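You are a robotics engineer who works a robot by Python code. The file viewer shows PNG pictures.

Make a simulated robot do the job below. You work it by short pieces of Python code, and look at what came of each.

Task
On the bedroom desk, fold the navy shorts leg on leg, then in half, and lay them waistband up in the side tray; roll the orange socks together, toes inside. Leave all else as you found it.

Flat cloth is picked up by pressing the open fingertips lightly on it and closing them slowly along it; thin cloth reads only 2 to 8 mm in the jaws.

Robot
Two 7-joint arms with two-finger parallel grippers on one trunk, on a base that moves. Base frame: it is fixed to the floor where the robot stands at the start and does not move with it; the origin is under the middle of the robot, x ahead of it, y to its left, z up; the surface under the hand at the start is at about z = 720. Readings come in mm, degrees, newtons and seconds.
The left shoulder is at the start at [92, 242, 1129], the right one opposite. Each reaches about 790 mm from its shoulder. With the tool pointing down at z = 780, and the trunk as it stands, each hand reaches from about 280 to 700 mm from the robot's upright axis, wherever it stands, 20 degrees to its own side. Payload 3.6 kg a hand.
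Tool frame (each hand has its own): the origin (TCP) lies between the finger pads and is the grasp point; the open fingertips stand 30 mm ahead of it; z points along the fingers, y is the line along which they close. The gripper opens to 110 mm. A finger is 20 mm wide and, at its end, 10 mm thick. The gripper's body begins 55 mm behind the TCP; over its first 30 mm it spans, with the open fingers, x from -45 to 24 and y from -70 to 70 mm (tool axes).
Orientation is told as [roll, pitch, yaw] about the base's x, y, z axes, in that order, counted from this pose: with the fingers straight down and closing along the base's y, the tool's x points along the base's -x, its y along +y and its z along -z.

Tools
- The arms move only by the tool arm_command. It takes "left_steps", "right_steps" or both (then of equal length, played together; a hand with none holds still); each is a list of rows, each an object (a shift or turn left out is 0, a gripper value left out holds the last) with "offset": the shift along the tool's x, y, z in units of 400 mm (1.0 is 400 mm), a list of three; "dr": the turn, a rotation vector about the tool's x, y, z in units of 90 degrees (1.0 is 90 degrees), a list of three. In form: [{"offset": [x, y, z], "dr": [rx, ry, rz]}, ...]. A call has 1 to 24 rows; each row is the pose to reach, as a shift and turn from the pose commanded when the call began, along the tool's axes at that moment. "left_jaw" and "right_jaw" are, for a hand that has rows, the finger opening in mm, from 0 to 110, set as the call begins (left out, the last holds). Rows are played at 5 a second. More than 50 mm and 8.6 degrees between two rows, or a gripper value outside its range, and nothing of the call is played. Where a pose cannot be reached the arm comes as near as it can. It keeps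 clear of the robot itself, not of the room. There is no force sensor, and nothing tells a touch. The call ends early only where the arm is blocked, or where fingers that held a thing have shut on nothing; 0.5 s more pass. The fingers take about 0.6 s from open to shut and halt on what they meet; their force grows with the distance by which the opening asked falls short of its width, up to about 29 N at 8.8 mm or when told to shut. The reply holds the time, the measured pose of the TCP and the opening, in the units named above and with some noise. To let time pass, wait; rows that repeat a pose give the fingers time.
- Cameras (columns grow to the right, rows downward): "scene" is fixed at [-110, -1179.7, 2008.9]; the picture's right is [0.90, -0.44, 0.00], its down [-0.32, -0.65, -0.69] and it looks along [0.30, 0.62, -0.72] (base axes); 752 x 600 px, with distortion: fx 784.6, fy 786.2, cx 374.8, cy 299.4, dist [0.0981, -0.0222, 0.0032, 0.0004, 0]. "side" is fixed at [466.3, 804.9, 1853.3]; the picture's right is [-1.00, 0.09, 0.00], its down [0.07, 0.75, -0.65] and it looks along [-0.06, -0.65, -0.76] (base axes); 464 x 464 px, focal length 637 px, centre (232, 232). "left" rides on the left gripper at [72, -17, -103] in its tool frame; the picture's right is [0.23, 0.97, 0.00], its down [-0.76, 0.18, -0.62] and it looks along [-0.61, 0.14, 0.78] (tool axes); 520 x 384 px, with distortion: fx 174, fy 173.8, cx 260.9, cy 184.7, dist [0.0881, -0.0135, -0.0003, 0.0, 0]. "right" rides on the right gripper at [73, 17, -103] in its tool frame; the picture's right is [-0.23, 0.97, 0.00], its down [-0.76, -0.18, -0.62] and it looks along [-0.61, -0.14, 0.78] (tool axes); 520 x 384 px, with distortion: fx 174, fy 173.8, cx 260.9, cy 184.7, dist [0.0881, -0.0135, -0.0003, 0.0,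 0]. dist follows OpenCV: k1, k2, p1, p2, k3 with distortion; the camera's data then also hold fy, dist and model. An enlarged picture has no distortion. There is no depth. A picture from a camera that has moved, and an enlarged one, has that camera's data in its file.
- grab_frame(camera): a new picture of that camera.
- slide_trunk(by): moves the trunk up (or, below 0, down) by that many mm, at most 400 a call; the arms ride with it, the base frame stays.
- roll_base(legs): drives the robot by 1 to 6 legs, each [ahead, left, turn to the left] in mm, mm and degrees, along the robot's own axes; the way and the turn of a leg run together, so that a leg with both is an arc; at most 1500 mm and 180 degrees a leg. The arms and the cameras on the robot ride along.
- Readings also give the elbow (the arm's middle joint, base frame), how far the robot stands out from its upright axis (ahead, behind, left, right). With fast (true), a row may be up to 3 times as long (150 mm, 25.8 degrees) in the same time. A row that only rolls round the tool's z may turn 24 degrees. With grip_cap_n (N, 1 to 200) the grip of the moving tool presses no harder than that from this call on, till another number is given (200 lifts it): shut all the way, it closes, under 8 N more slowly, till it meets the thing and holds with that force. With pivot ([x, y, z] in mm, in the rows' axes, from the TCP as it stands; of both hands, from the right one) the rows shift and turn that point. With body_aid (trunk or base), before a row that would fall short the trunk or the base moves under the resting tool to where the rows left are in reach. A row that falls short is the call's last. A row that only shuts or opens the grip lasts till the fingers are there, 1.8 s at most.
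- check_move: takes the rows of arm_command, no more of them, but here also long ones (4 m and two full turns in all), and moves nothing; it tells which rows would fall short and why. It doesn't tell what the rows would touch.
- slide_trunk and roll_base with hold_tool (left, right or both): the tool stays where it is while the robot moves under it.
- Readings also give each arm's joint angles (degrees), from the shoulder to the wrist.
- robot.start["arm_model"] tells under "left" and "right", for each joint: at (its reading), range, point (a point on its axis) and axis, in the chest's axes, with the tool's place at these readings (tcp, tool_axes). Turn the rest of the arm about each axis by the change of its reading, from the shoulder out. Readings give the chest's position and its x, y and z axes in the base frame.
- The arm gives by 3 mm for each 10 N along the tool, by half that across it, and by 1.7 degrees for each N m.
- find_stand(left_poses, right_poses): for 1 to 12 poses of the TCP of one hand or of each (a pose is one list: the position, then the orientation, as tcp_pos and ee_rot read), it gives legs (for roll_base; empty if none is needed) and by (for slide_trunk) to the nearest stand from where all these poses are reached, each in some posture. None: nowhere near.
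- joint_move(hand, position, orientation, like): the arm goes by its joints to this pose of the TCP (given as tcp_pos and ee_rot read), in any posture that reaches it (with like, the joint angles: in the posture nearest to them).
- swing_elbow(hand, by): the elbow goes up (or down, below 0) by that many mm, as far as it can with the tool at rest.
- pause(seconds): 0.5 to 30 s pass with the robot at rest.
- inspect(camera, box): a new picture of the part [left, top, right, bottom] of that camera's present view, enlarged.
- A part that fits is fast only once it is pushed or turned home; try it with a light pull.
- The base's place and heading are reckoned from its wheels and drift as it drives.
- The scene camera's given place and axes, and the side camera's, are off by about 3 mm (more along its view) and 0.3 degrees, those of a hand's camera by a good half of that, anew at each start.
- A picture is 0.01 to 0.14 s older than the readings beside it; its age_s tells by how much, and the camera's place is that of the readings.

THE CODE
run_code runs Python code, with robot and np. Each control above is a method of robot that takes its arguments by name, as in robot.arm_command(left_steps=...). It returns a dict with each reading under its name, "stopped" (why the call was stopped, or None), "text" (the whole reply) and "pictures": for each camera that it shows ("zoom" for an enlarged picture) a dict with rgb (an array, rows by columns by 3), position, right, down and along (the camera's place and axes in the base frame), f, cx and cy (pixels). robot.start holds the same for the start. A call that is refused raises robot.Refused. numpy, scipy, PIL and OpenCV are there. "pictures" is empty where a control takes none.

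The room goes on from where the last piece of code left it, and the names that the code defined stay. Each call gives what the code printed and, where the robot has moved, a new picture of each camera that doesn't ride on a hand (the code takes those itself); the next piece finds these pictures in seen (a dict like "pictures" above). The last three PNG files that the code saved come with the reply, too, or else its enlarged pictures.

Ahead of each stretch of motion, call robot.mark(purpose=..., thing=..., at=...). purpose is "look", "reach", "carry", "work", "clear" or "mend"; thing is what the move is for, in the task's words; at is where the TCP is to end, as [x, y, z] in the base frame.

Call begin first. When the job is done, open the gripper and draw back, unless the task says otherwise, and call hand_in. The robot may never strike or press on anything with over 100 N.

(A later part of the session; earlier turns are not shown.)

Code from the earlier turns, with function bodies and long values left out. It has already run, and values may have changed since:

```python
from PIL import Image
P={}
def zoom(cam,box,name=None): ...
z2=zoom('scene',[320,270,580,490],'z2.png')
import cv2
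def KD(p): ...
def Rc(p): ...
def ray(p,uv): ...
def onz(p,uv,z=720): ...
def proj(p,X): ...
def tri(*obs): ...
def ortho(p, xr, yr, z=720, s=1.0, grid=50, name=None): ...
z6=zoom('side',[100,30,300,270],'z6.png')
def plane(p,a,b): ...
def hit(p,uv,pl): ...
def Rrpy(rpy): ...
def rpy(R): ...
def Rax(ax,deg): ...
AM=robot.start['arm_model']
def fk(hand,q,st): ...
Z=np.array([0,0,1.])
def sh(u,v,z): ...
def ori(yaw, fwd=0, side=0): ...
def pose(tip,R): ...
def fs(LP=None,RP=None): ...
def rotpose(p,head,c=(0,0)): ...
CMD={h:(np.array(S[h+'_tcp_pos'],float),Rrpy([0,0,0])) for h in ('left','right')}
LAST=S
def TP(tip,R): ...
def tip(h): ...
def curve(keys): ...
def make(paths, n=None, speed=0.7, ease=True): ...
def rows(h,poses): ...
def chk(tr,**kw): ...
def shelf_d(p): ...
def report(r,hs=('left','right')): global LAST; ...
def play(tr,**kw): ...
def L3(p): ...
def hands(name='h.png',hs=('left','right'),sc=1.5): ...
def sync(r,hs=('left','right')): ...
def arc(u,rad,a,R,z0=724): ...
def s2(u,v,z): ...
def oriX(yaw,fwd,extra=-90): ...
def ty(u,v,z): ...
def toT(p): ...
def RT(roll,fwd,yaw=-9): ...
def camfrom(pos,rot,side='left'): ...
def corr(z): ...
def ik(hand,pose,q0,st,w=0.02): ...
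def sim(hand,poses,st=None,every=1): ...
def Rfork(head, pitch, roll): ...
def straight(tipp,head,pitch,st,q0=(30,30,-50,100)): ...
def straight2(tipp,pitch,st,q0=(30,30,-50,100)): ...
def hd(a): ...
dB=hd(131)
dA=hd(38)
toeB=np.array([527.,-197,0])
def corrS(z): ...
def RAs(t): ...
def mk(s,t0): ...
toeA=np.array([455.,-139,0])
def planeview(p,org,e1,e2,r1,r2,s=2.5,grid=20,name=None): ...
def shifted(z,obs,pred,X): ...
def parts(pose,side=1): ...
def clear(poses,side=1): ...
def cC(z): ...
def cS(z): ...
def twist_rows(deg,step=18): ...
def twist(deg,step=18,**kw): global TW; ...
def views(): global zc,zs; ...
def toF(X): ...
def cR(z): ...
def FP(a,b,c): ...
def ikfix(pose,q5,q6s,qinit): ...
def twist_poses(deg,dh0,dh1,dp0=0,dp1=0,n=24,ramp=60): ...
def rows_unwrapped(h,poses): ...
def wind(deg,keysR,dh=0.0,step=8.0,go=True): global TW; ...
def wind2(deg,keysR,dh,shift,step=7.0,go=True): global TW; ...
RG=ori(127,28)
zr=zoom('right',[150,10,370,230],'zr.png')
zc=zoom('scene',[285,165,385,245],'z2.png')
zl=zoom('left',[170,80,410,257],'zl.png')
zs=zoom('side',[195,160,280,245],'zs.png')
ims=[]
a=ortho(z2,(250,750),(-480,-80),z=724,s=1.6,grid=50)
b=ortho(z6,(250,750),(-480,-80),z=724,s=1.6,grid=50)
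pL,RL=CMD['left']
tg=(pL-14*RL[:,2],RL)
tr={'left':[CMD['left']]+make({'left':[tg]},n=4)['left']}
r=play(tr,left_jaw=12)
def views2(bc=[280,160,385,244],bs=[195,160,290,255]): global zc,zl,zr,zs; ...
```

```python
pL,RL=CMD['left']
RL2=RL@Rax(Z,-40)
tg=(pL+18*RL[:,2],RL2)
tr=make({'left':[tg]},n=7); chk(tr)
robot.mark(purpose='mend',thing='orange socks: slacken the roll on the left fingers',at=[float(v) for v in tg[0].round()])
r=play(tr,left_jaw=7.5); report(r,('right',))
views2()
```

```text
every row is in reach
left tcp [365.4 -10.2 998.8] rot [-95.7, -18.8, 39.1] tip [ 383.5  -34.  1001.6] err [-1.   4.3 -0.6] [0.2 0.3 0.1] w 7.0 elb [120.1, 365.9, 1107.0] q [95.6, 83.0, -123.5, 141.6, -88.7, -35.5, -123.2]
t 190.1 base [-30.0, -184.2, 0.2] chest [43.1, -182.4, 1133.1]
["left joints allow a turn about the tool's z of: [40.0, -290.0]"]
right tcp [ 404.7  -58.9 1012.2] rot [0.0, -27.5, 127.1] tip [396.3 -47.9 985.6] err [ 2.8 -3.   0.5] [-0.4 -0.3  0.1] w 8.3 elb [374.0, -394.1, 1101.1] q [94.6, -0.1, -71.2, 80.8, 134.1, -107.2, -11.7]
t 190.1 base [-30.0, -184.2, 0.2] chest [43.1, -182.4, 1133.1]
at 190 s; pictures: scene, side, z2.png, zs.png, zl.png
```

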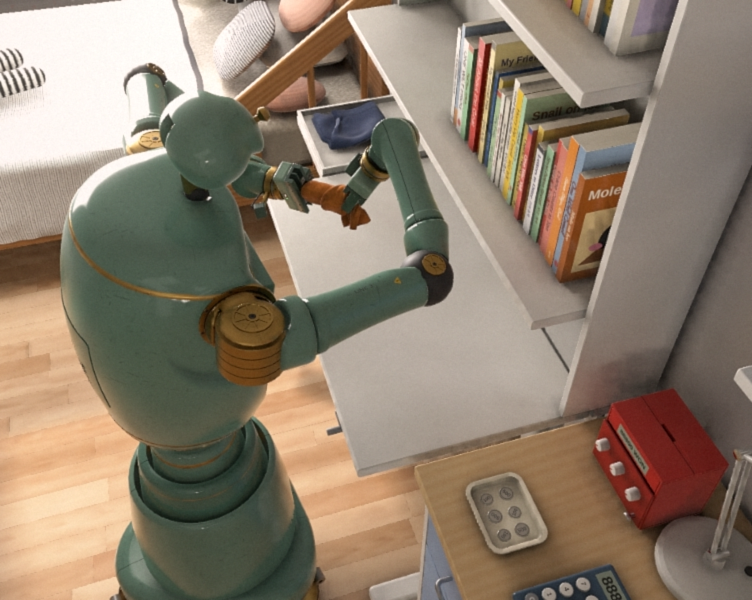

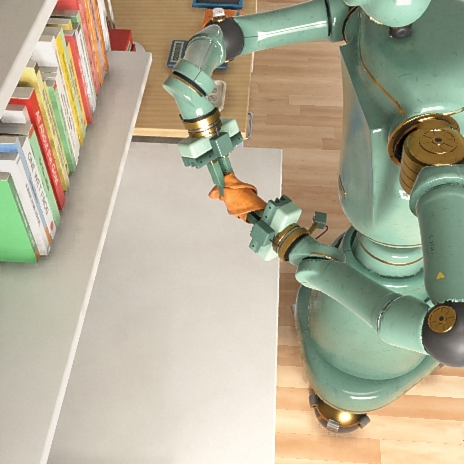

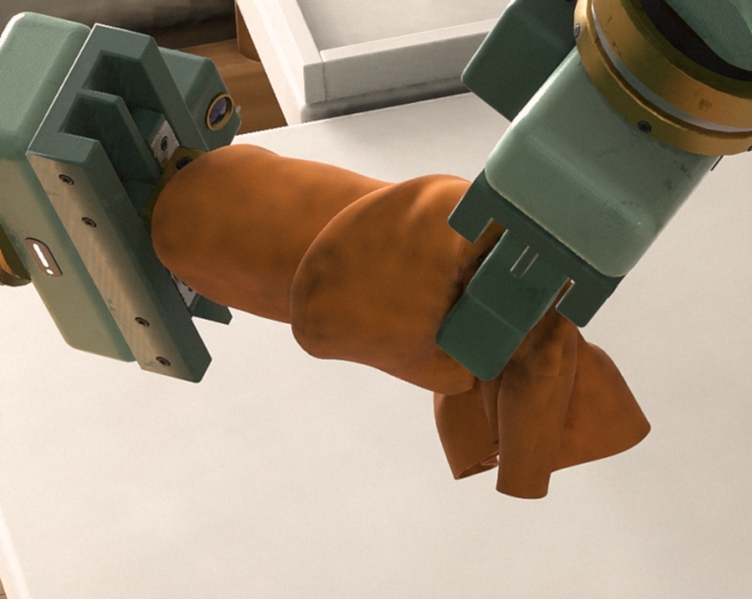

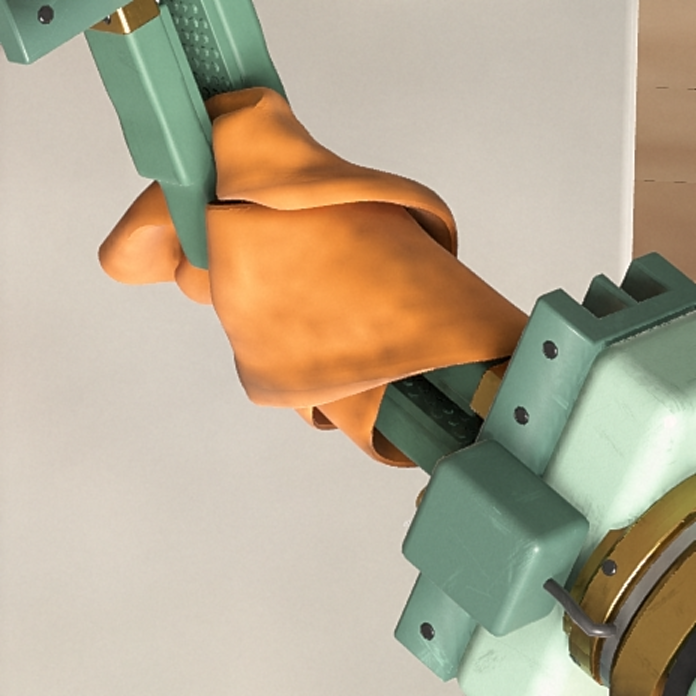

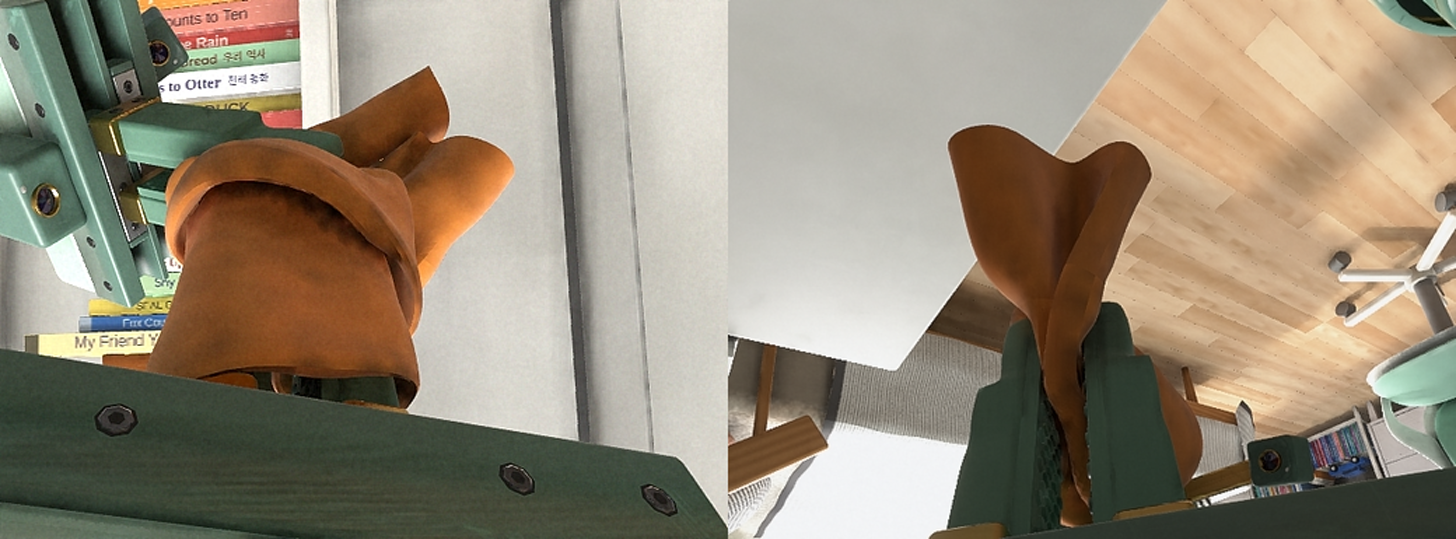

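```python
pL,RL=CMD['left']
tg=(pL-20*RL[:,2],RL)
tr=make({'left':[tg]},n=5)
robot.mark(purpose='clear',thing='orange socks: slide left fingers out of the roll',at=[float(v) for v in tg[0].round()])
r=play(tr); report(r,('right',))
views2()
```

```text
left tcp [354.4   2.4 997.5] rot [-95.9, -18.9, 38.9] tip [ 372.4  -21.5 1000.4] err [0.  1.  0.1] [ 0.2  0.1 -0.1] w 6.7 elb [98.0, 370.1, 1108.9] q [95.2, 86.9, -124.2, 141.9, -97.1, -35.1, -116.7]
t 191.4 base [-30.0, -184.2, 0.2] chest [42.9, -182.3, 1133.1]
["left joints allow a turn about the tool's z of: [50.0, -290.0]"]
right tcp [ 401.3  -54.5 1011.8] rot [-0.3, -28.2, 127.2] tip [392.9 -43.1 985.4] err [-0.6  1.4  0.1] [ 0.3 -0.1  0.1] w 8.0 elb [373.0, -392.9, 1099.0] q [94.1, -0.5, -71.0, 81.1, 133.5, -106.3, -11.8]
t 191.4 base [-30.0, -184.2, 0.2] chest [42.9, -182.3, 1133.1]
at 191 s; pictures: scene, side, z2.png, zs.png, zl.png
```

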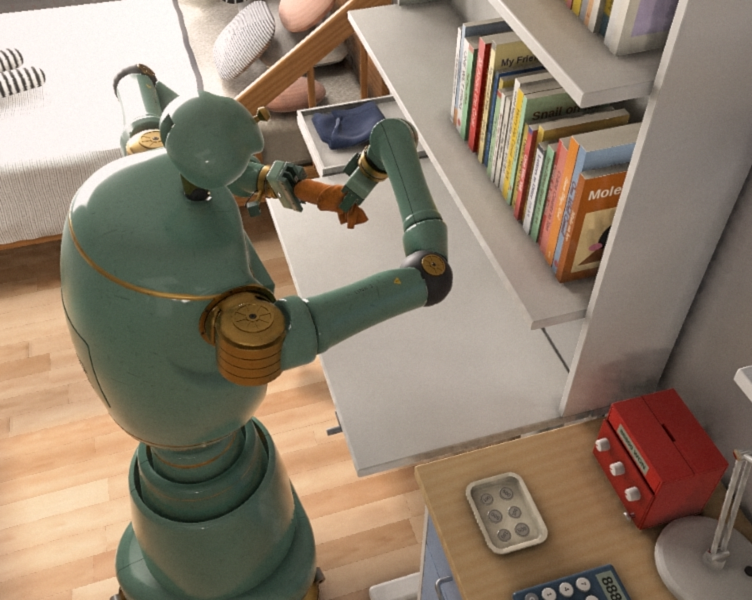

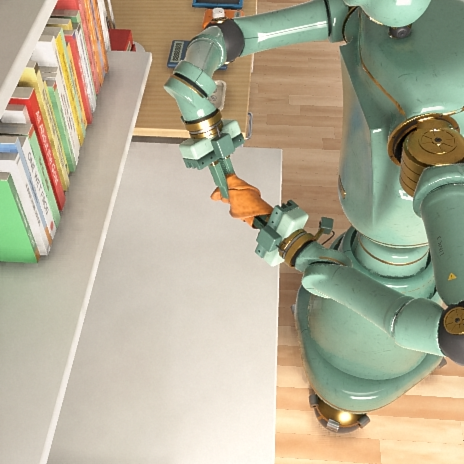

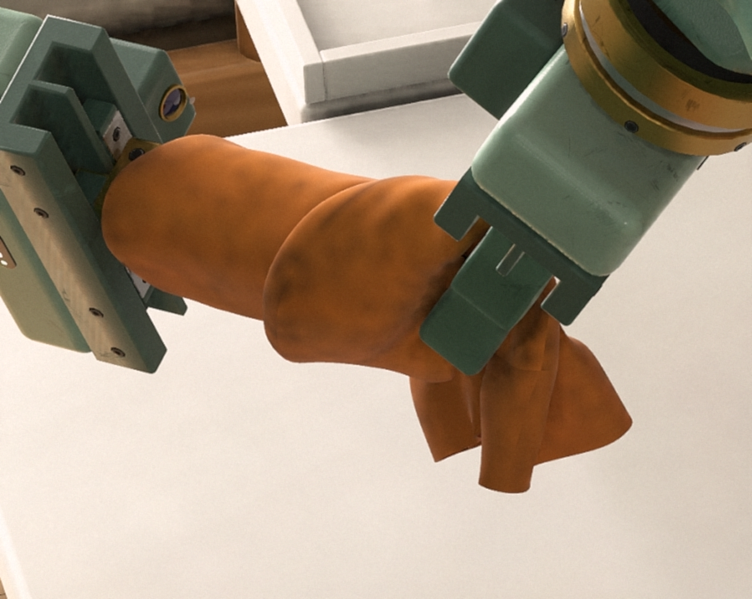

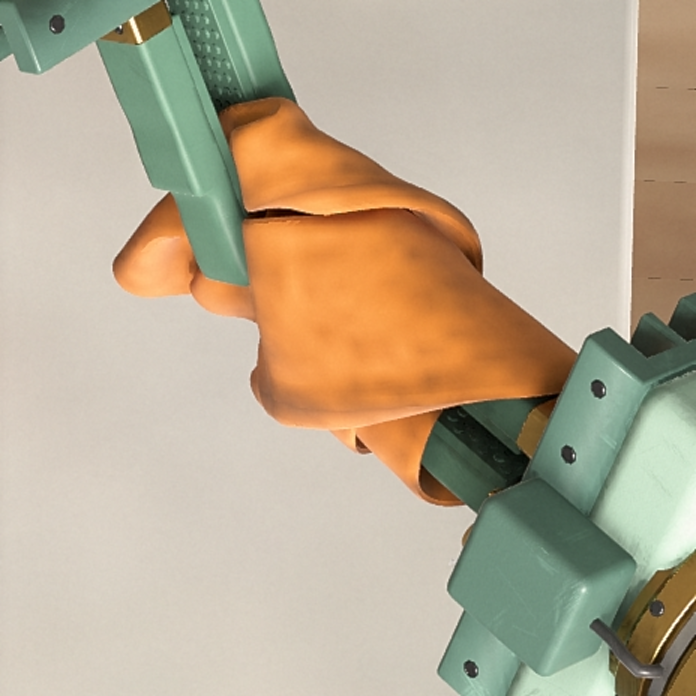

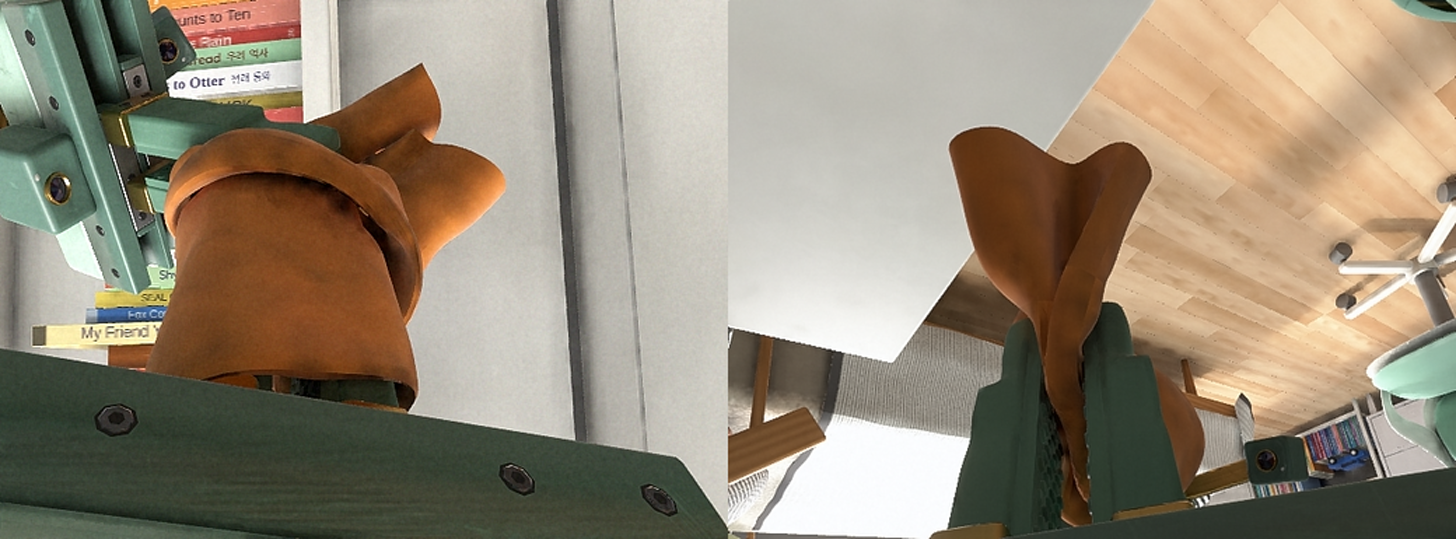

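```python
robot.mark(purpose='mend',thing='orange socks: slacken the roll on the left fingers',at=[float(v) for v in CMD['left'][0].round()])
r=play({'left':[CMD['left']]*2},left_jaw=19); report(r,('right',))
views2()
```

```text
left tcp [354.5   1.6 997.5] rot [-96.0, -18.9, 38.9] tip [ 372.4  -22.3 1000.5] err [0.1 0.2 0.1] [ 0.1  0.  -0.2] w 17.9 elb [99.0, 370.0, 1107.8] q [95.1, 86.8, -124.2, 141.9, -96.9, -35.2, -116.8]
t 192.2 base [-30.0, -184.2, 0.2] chest [43.0, -182.4, 1133.1]
["left joints allow a turn about the tool's z of: [50.0, -290.0]"]
right tcp [ 401.8  -54.9 1011.6] rot [-0.3, -28.1, 127.2] tip [393.4 -43.5 985.1] err [-0.1  1.  -0.1] [ 0.2 -0.2  0.1] w 8.0 elb [373.0, -392.9, 1099.0] q [94.1, -0.4, -71.0, 81.1, 133.5, -106.4, -11.7]
t 192.2 base [-30.0, -184.2, 0.2] chest [43.0, -182.4, 1133.1]
at 192 s; pictures: scene, side, z2.png, zs.png, zl.png
```

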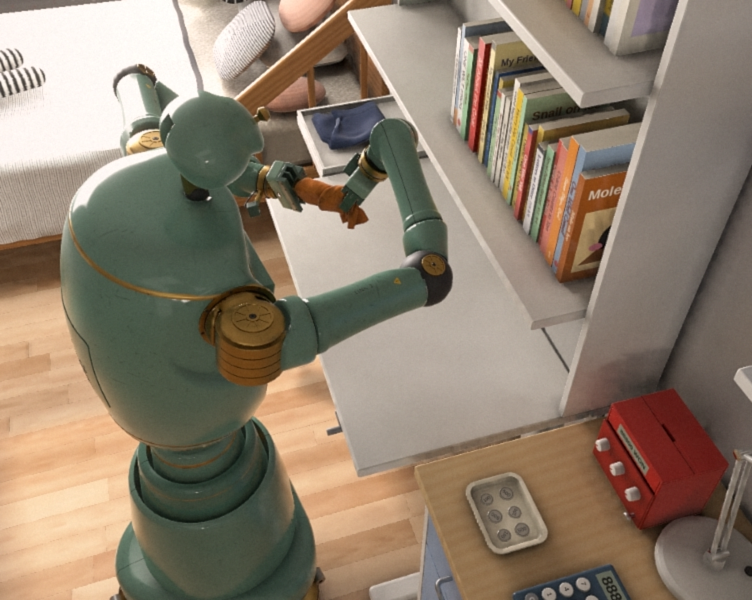

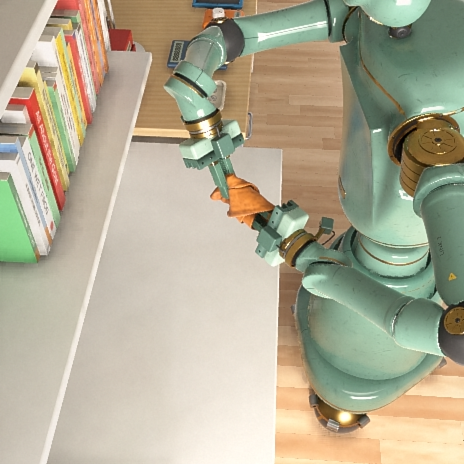

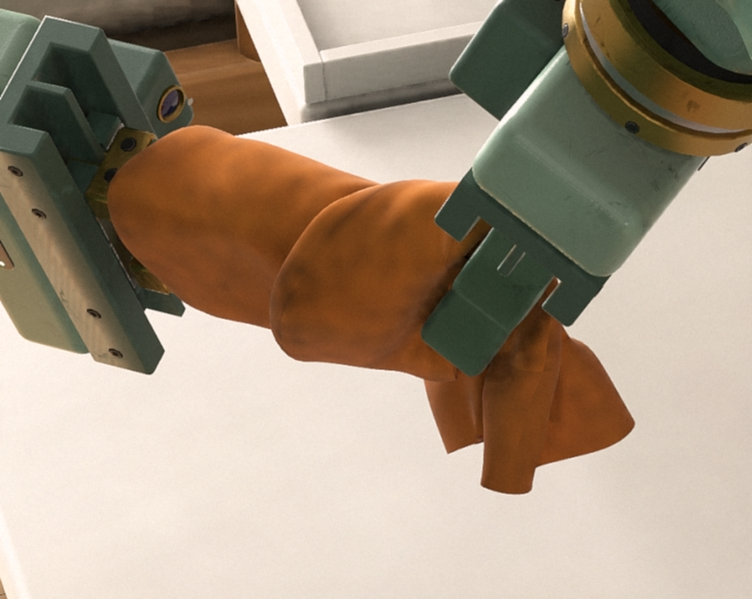

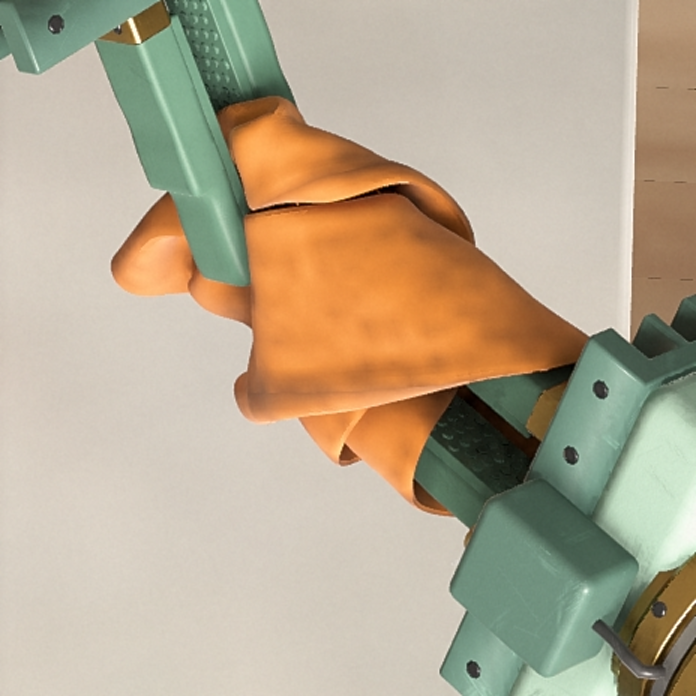

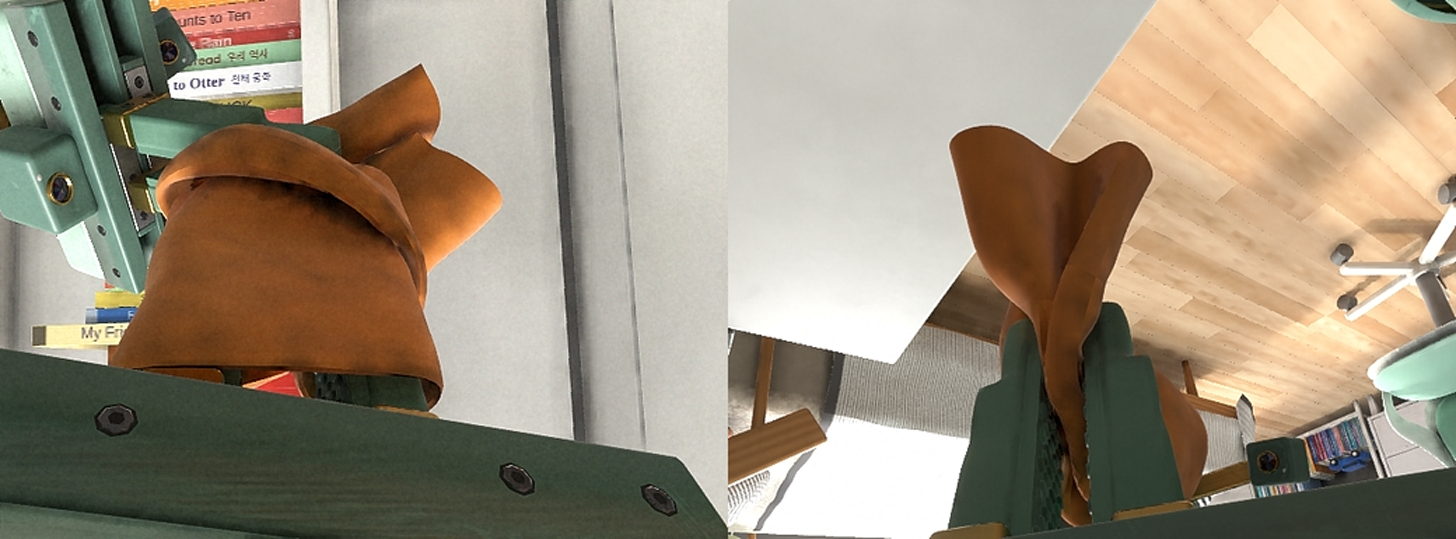

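```python
pL,RL=CMD['left']
tg=(pL-16*RL[:,2],RL)
tr={'left':[CMD['left']]*2+make({'left':[tg]},n=5)['left']}
robot.mark(purpose='clear',thing='orange socks: slide left fingers out of the roll',at=[float(v) for v in tg[0].round()])
r=play(tr,left_jaw=10); report(r,('right',))
views2()
```

```text
left tcp [345.   14.8 996. ] rot [-96.0, -18.8, 38.8] tip [362.9  -9.1 999. ] err [0.2 0.7 0.2] [ 0.   0.1 -0.3] w 10.2 elb [76.9, 371.9, 1111.0] q [94.4, 90.8, -124.3, 141.9, -105.3, -35.1, -109.5]
t 194.2 base [-30.0, -184.2, 0.2] chest [42.9, -182.4, 1133.1]
["left joints allow a turn about the tool's z of: [60.0, -280.0]"]
right tcp [ 401.5  -54.7 1011.7] rot [-0.3, -28.2, 127.2] tip [393.1 -43.3 985.3] err [-0.4  1.2  0. ] [ 0.3 -0.1  0.1] w 8.0 elb [373.0, -392.9, 1099.0] q [94.1, -0.4, -71.0, 81.1, 133.5, -106.4, -11.7]
t 194.2 base [-30.0, -184.2, 0.2] chest [42.9, -182.4, 1133.1]
at 194 s; pictures: scene, side, z2.png, zs.png, zl.png
```

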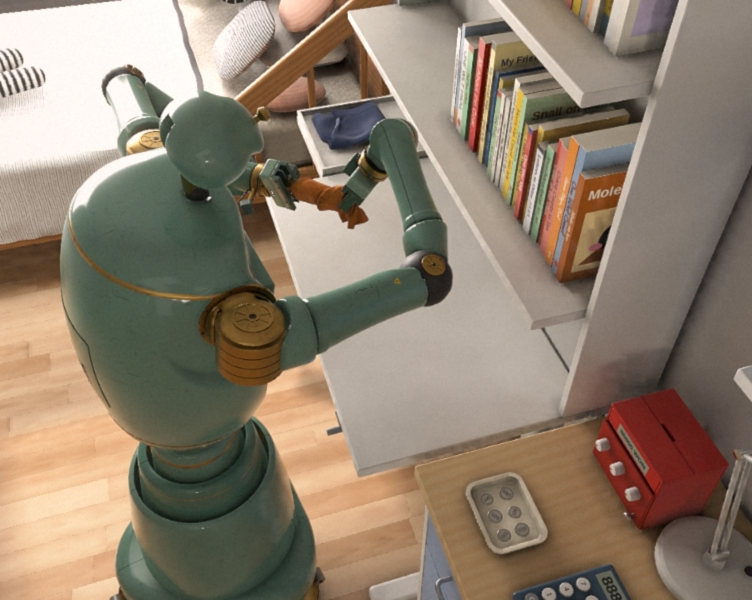

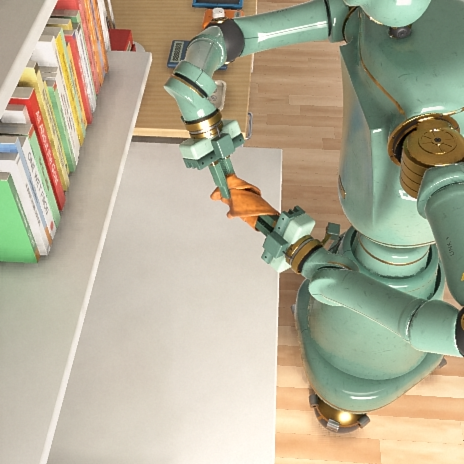

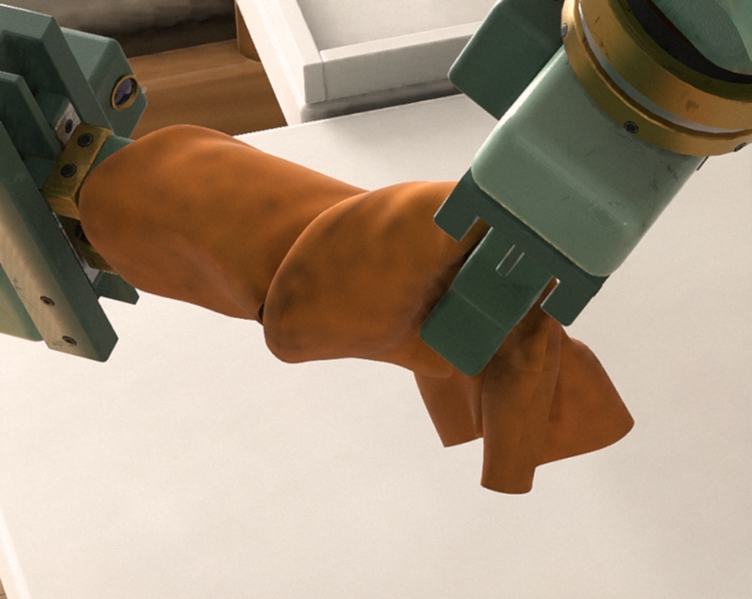

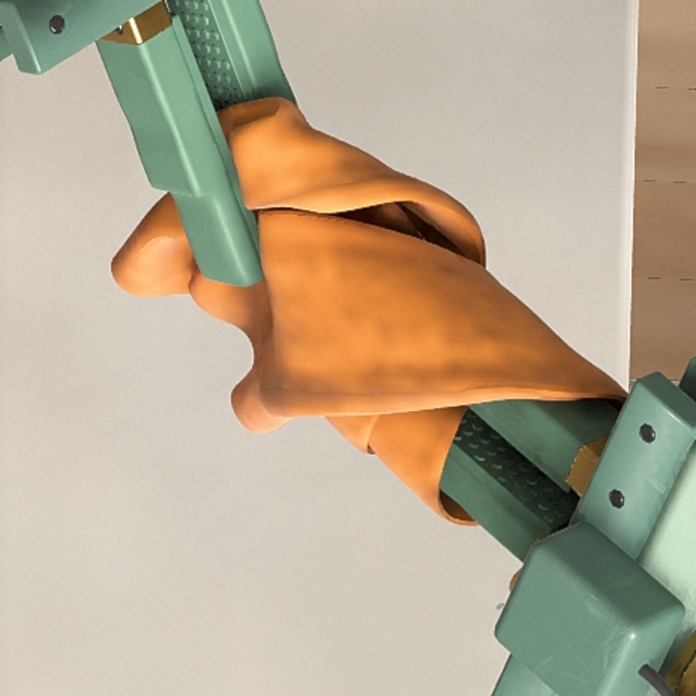

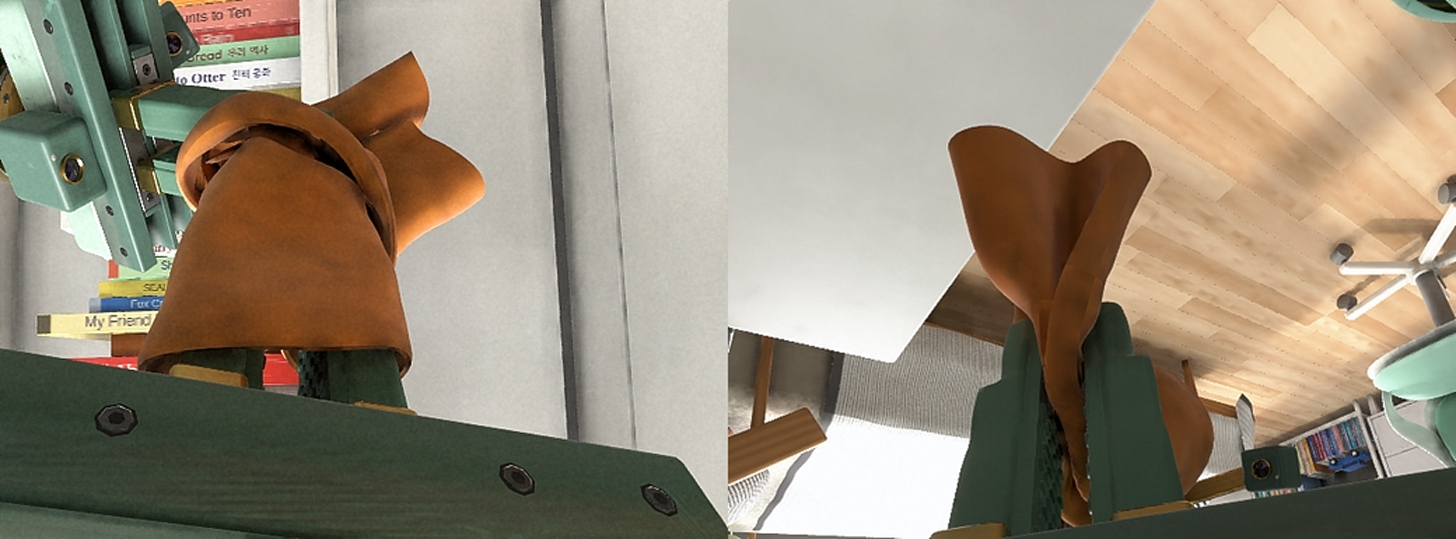

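```python
print(AM['left']['range'],AM['right']['range'])
def RH_(head,pitch): return ori(head,90+pitch)   # right tool: heading, pitch (0 = level), camera underneath
print(RH_(127,-62).round(2), RG.round(2))
k1=TP(FP(-28,8,-28),RH_(116,-42)); k2=TP(FP(-8,10,-45),RH_(105,-12)); k3=TP(FP(8,10,-66),RH_(104,20))
trS1=make({'right':[k1,k2,k3]}); print(len(trS1['right']),clear(trS1['right'])); chk(trS1)
sim('right',trS1['right'],every=3)
# hold-up pose
qq=np.array(LAST['right_joint angles'])
for lean in (0,-15,-25):
  for zz in (100,130):
    ps=TP(FP(-30,0,zz),ori(124,lean)); q,e=ik('right',ps,qq,LAST); pts,_,_=fk('right',q,LAST)
    print(lean,zz,q.round(),round(e,1),'elb',pts[3].round(),'wr',pts[5].round(),clear([ps]))
```

```text
[[-66.0, 170.0], [-23.0, 147.0], [-147.0, 147.0], [2.0, 144.0], [-164.0, 164.0], [-164.0, 164.0], [-172.0, 172.0]] [[-66.0, 170.0], [-23.0, 147.0], [-147.0, 147.0], [2.0, 144.0], [-164.0, 164.0], [-164.0, 164.0], [-172.0, 172.0]]
[[ 0.53 -0.8  -0.28]
 [-0.71 -0.6   0.37]
 [-0.47  0.   -0.88]] [[ 0.53 -0.8  -0.28]
 [-0.71 -0.6   0.37]
 [-0.47  0.   -0.88]]
19 ('shelf', (23, 12, 'wrist'), 'desk', (67, 18, 'cam'))
every row is in reach
0 [  93.    1.  -70.   81.  133. -105.  -12.] e 0.0 elb [ 373. -400. 1091.] wr [ 461. -137. 1174.] shelf 122
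3 [ 86.   6. -65.  84. 130. -98. -15.] e 0.0 elb [ 368. -427. 1056.] wr [ 481. -176. 1149.] shelf 97
6 [ 75.  11. -58.  88. 127. -89. -21.] e 0.0 elb [ 350. -456. 1006.] wr [ 490. -222. 1105.] shelf 80
9 [ 62.  14. -50.  91. 125. -79. -31.] e 0.0 elb [ 314. -474.  948.] wr [ 489. -264. 1043.] shelf 75
12 [ 50.  12. -42.  88. 131. -76. -45.] e 0.0 elb [ 274. -468.  902.] wr [ 487. -286.  974.] shelf 73
15 [ 43.   7. -36.  80. 142. -81. -58.] e 0.0 elb [ 246. -444.  876.] wr [ 489. -290.  911.] shelf 71
18 [ 40.   3. -32.  72. 151. -87. -65.] e 0.0 elb [ 233. -422.  866.] wr [ 488. -284.  866.] shelf 73
0 100 [ 126.  -12.  -82.   64.  156. -128.    2.] 0.0 elb [ 334. -328. 1255.] wr [ 408.  -58. 1327.] ('shelf', (173, 0, 'b-'), 'desk', (463, 0, 'b+'))
0 130 [ 130.  -14.  -82.   58.  162. -132.    2.] 0.0 elb [ 322. -321. 1272.] wr [ 408.  -58. 1357.] ('shelf', (173, 0, 'b-'), 'desk', (493, 0, 'b+'))
-15 100 [ 133.  -20.  -90.   58.  161. -135.    5.] 0.0 elb [ 305. -288. 1276.] wr [ 377.  -11. 1320.] ('shelf', (192, 0, 'b-'), 'desk', (460, 0, 'b-'))
-15 130 [ 132.  -21.  -83.   54.  164. -147.   12.] 2.4 elb [ 302. -282. 1275.] wr [ 375.  -12. 1349.] ('shelf', (192, 0, 'b-'), 'desk', (490, 0, 'b-'))
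-25 100 [ 133.  -23.  -90.   59.  161. -144.   13.] 8.4 elb [ 298. -274. 1273.] wr [ 354.    8. 1307.] ('shelf', (204, 0, 'b-'), 'desk', (445, 0, 'box'))
-25 130 [ 137.  -23.  -90.   57.  164. -145.   11.] 11.9 elb [ 287. -274. 1289.] wr [ 351.    4. 1336.] ('shelf', (204, 0, 'b-'), 'desk', (475, 0, 'box'))
at 194 s; pictures: scene, side
```

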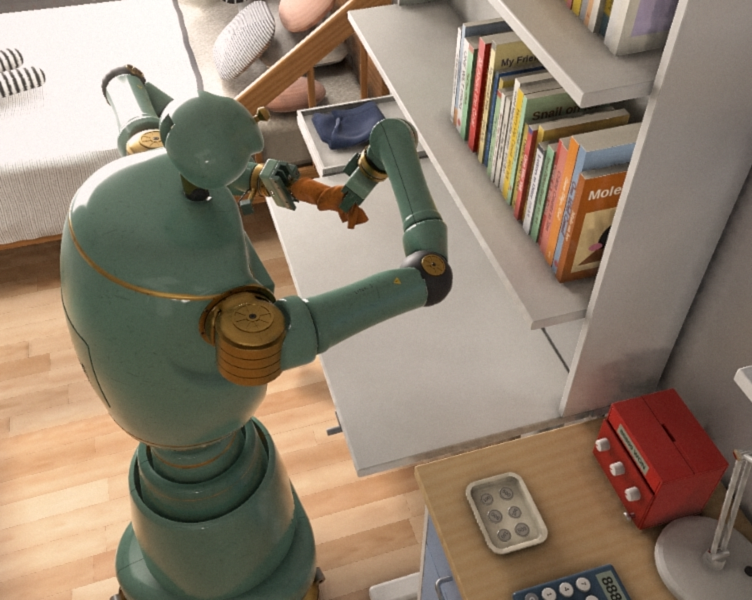

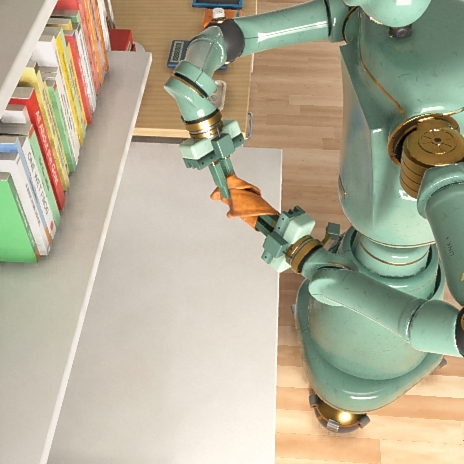

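```python
pL,RL=CMD['left']
tg=(pL+22*RL[:,2],RL)
robot.mark(purpose='mend',thing='orange socks: take the toes firmly again',at=[float(v) for v in tg[0].round()])
r=play(make({'left':[tg]},n=4),left_jaw=0,grip_cap_n=20); report(r,('right',))
k1=TP(FP(-28,6,-28),RH_(113,-42)); k2=TP(FP(-10,8,-45),RH_(100,-12)); k3=TP(FP(6,10,-66),RH_(103,20))
trS1=make({'right':[k1,k2,k3]},n=17); print(len(trS1['right']),clear(trS1['right']))
trS1={'right':[CMD['right']]*2+trS1['right']}
c=chk(trS1)
if r['left_gripper_width']>2.5 and 'every row' in c['text']:
    robot.mark(purpose='mend',thing='orange socks: reach for the cuffs',at=[float(v) for v in k3[0].round()])
    r=play(trS1,right_jaw=84,grip_cap_n=200); report(r,('left',))
views2(bc=[280,160,400,256],bs=[185,150,290,255])
```

```text
left tcp [357.9  -2.3 998.4] rot [-96.0, -18.6, 38.7] tip [ 375.8  -26.2 1001.4] err [-0.1  1.1  0.4] [-0.1  0.3 -0.4] w 4.2 elb [105.0, 368.8, 1107.9] q [94.3, 85.6, -123.0, 141.7, -95.0, -35.2, -117.9]
t 195.8 base [-30.0, -184.2, 0.2] chest [42.9, -182.4, 1133.1]
["left joints allow a turn about the tool's z of: [50.0, -290.0]"]
right tcp [ 402.5  -55.8 1011.9] rot [-0.3, -28.0, 127.2] tip [394.1 -44.5 985.4] err [0.6 0.1 0.2] [ 0.2 -0.2  0.1] w 8.0 elb [373.0, -392.9, 1099.0] q [94.2, -0.3, -71.0, 81.1, 133.5, -106.5, -11.7]
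t 195.8 base [-30.0, -184.2, 0.2] chest [42.9, -182.4, 1133.1]
17 ('shelf', (40, 11, 'wrist'), 'desk', (67, 16, 'cam'))
every row is in reach
right tcp [ 444.  -108.6  931. ] rot [-179.5, -69.6, -77.6] tip [437.7 -81.2 941.5] err [0.7 1.1 0.1] [ 0.4 -0.1 -0.1] w 83.5 elb [229.0, -422.1, 863.9] q [39.1, 2.7, -32.4, 73.5, 150.6, -84.8, -66.2]
t 200.4 base [-30.0, -184.2, 0.2] chest [42.9, -182.4, 1133.1]
["right joints allow a turn about the tool's z of: [250.0, -110.0]"]
left tcp [358.2  -2.5 998.2] rot [-95.9, -18.6, 38.7] tip [ 376.1  -26.4 1001.1] err [0.2 0.9 0.2] [-0.   0.3 -0.3] w 3.8 elb [106.1, 368.2, 1107.9] q [94.3, 85.5, -122.9, 141.7, -94.8, -35.1, -118.1]
t 200.4 base [-30.0, -184.2, 0.2] chest [42.9, -182.4, 1133.1]
at 201 s; pictures: scene, side, z2.png, zs.png, zl.png
```

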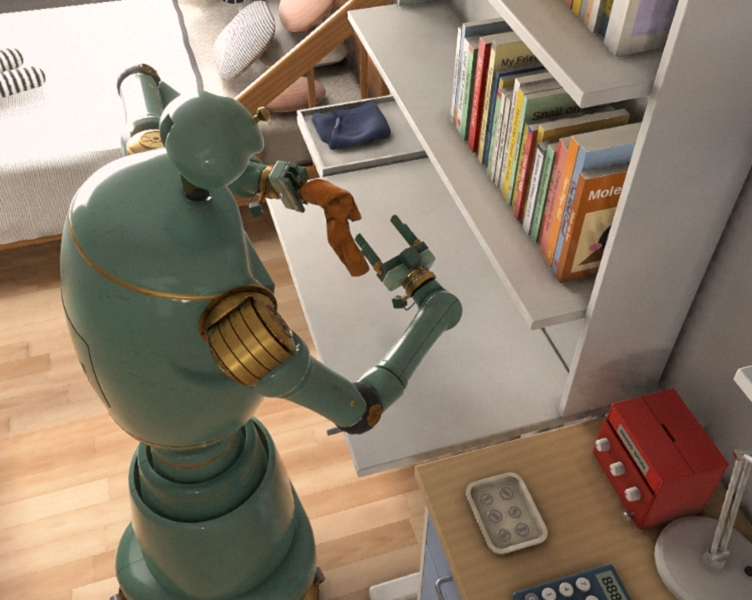

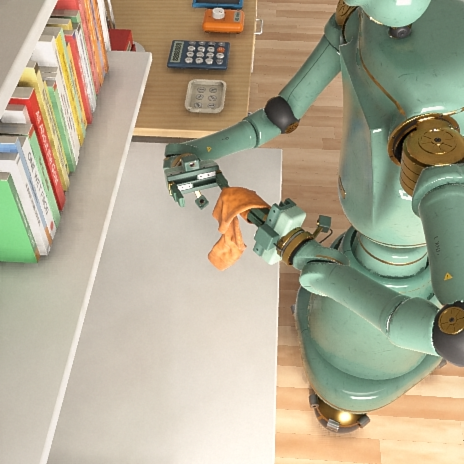

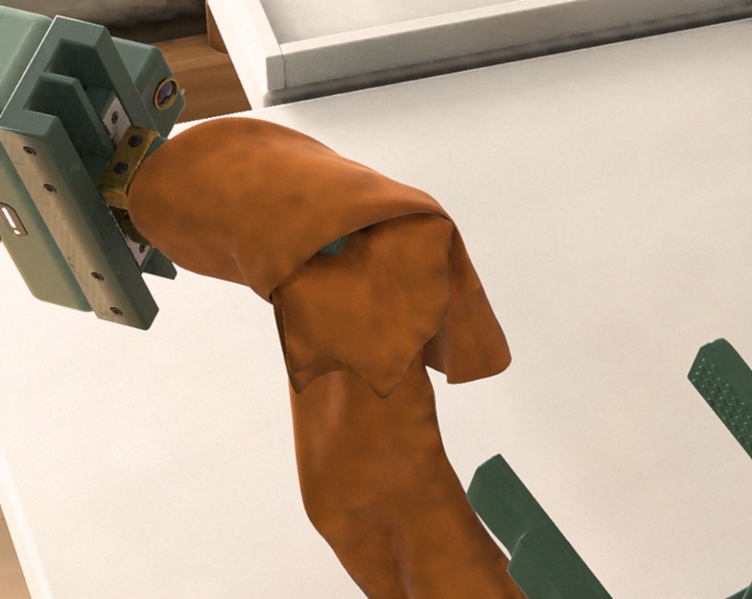

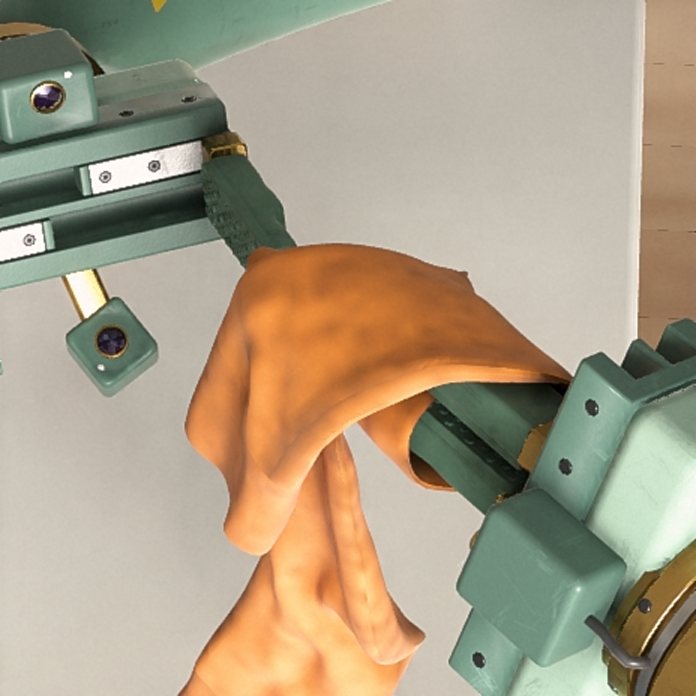

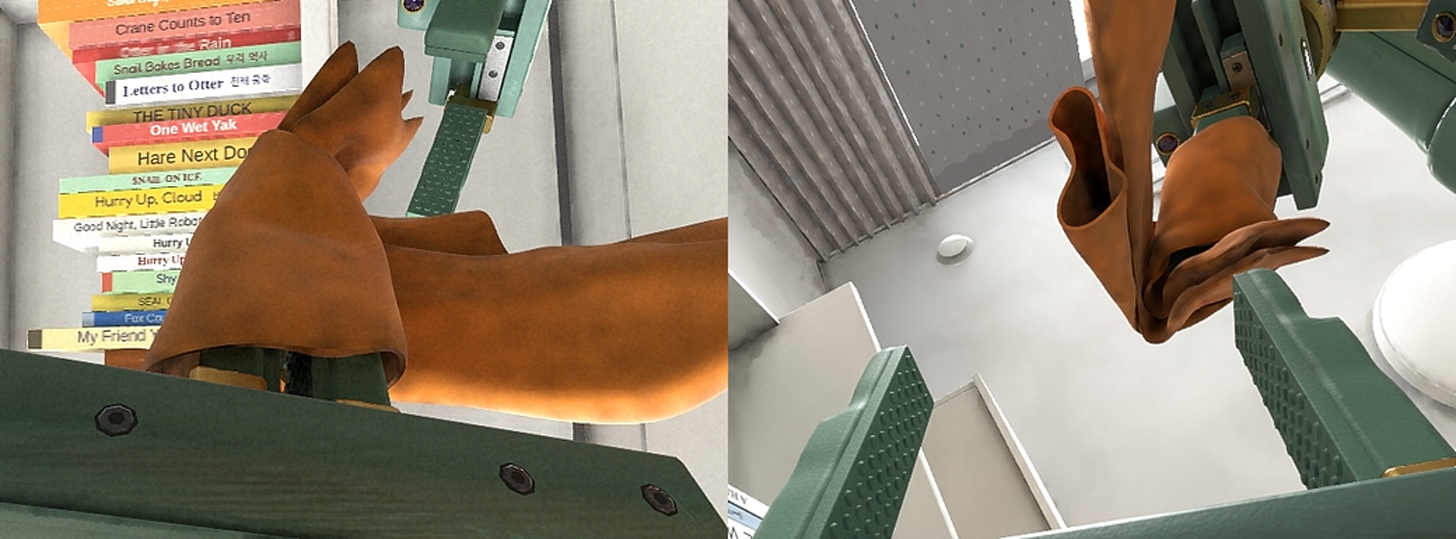

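```python
zc=zoom('scene',[270,165,420,285]); zs=zoom('side',[185,170,295,280]); hands('h.png',sc=1.6)
def gridim(z,sc=1.0,step=50):
    im=cv2.resize(z['rgb'],None,fx=sc,fy=sc,interpolation=cv2.INTER_CUBIC).copy(); H,W=z['rgb'].shape[:2]
    for u in range(0,W,step): cv2.line(im,(int(u*sc),0),(int(u*sc),8),(255,0,0),1); cv2.putText(im,str(u),(int(u*sc)+2,20),0,0.4,(255,0,0),1)
    for v in range(step,H,step): cv2.line(im,(0,int(v*sc)),(8,int(v*sc)),(255,0,0),1); cv2.putText(im,str(v),(10,int(v*sc)+4),0,0.4,(255,0,0),1)
    return im
Image.fromarray(gridim(zc)).save('z2.png'); Image.fromarray(gridim(zs,1.5)).save('zs.png')
print(toF(tip('left')))
```

```text
[-74.  -4.  -6.]
at 203 s; pictures: h.png, z2.png, zs.png
```

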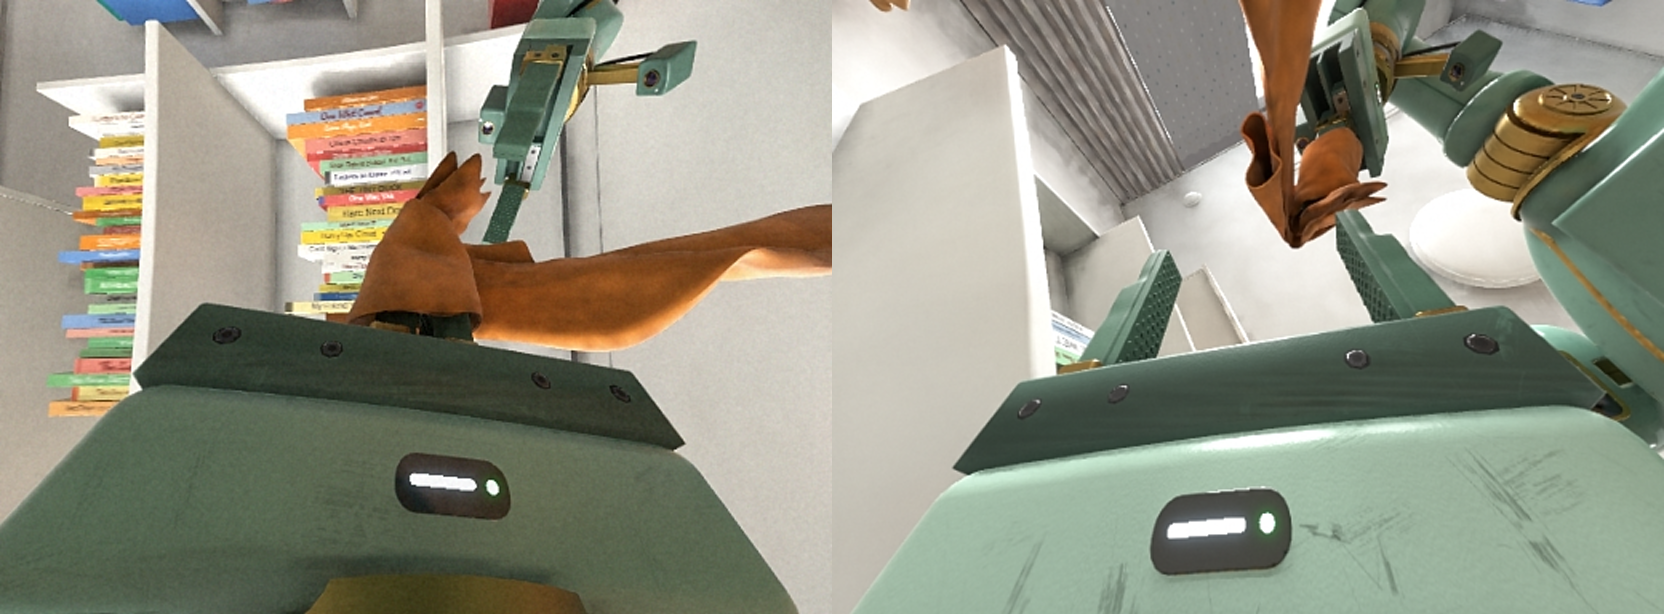

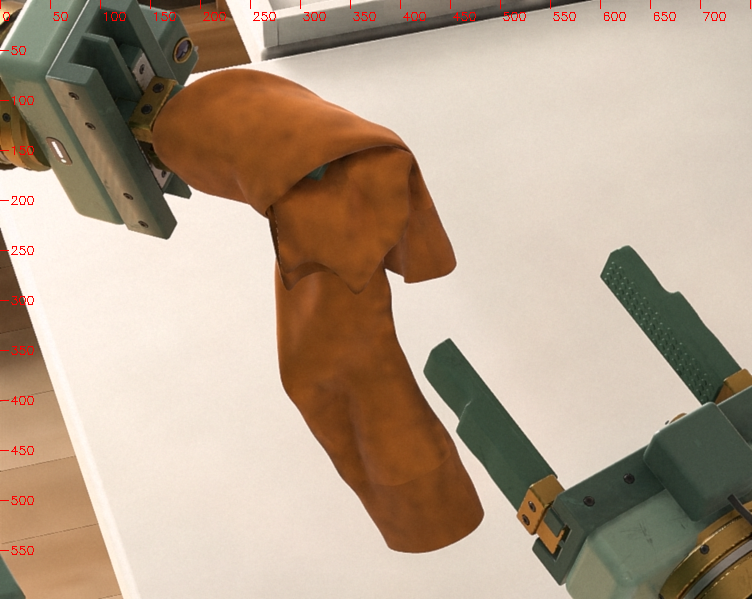

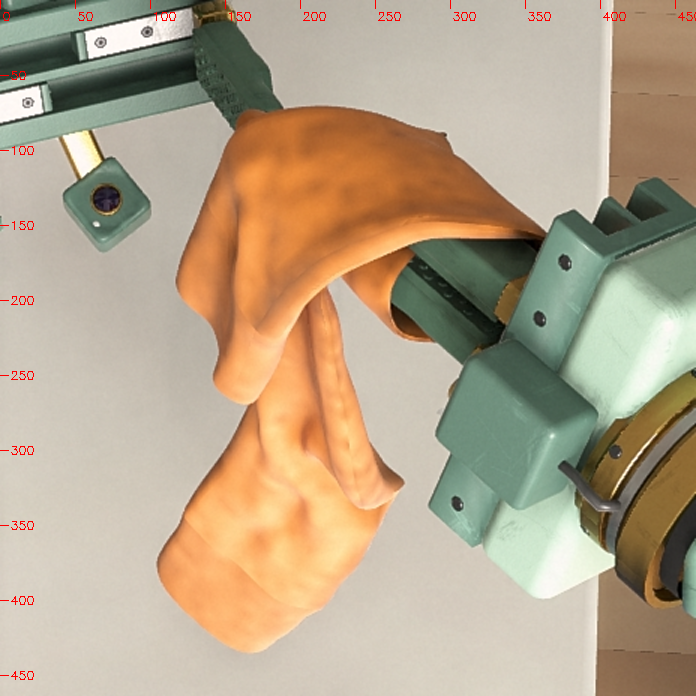

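```python
C_,S_=cC(zc),cS(zs); pl_,pr_=P['left'],P['right']
def T_(name,*obs):
    X,res=tri(*obs); print(name,X,toF(X),res); return X
Bc1=T_('B cuff tip corner',(C_,(455,266)),(S_,(118,190)))
T_('  w/ right cam',(C_,(455,266)),(S_,(118,190)),(pr_,((1262-832)/1.6,185/1.6)))
T_('B cuff base corner',(S_,(158,268)),(pr_,((1255-832)/1.6,113/1.6)))
T_('A cuff mid',(C_,(440,545)),(S_,(132,418)))
T_('A heel',(C_,(282,380)),(S_,(262,328)))
h1=T_('horn base side',(C_,(288,289)),(S_,(296,89)))
T_('  w/ left cam',(C_,(288,289)),(S_,(296,89)),(pl_,(452/1.6,152/1.6)))
h2=T_('horn tip side',(C_,(358,293)),(pl_,(490/1.6,192/1.6)))
T_('horn tip side alt',(C_,(358,293)),(pl_,(487/1.6,178/1.6)))
zr=zoom('right',[230,60,370,163],'zr.png'); zl=zoom('left',[230,80,340,161],'zl.png')
print(toF(tip('right')))
```

```text
B cuff tip corner [421.9 -40.3 937.9] [-37.  27. -69.] [1.0, 1.0]
  w/ right cam [419.6 -41.2 937.8] [-38.  25. -70.] [1.3, 3.3, 4.3]
B cuff base corner [406.4 -13.2 913.1] [-68.  29. -94.] [0.6, 0.6]
A cuff mid [417.2 -33.9 771.6] [ -45.   27. -236.] [3.0, 3.0]
A heel [356.3  -5.4 871.8] [-103.   -8. -136.] [2.2, 2.2]
horn base side [337.6 -62.4 974.2] [-66. -55. -33.] [0.8, 0.8]
  w/ left cam [339.4 -58.7 977.8] [-68. -52. -30.] [5.7, 0.7, 5.8]
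horn tip side [370.3 -56.8 959.8] [-52. -25. -48.] [3.6, 3.6]
horn tip side alt [367.8 -62.  962.7] [-50. -30. -45.] [2.0, 2.0]
[  6.  16. -66.]
at 203 s; pictures: zr.png, zl.png
```

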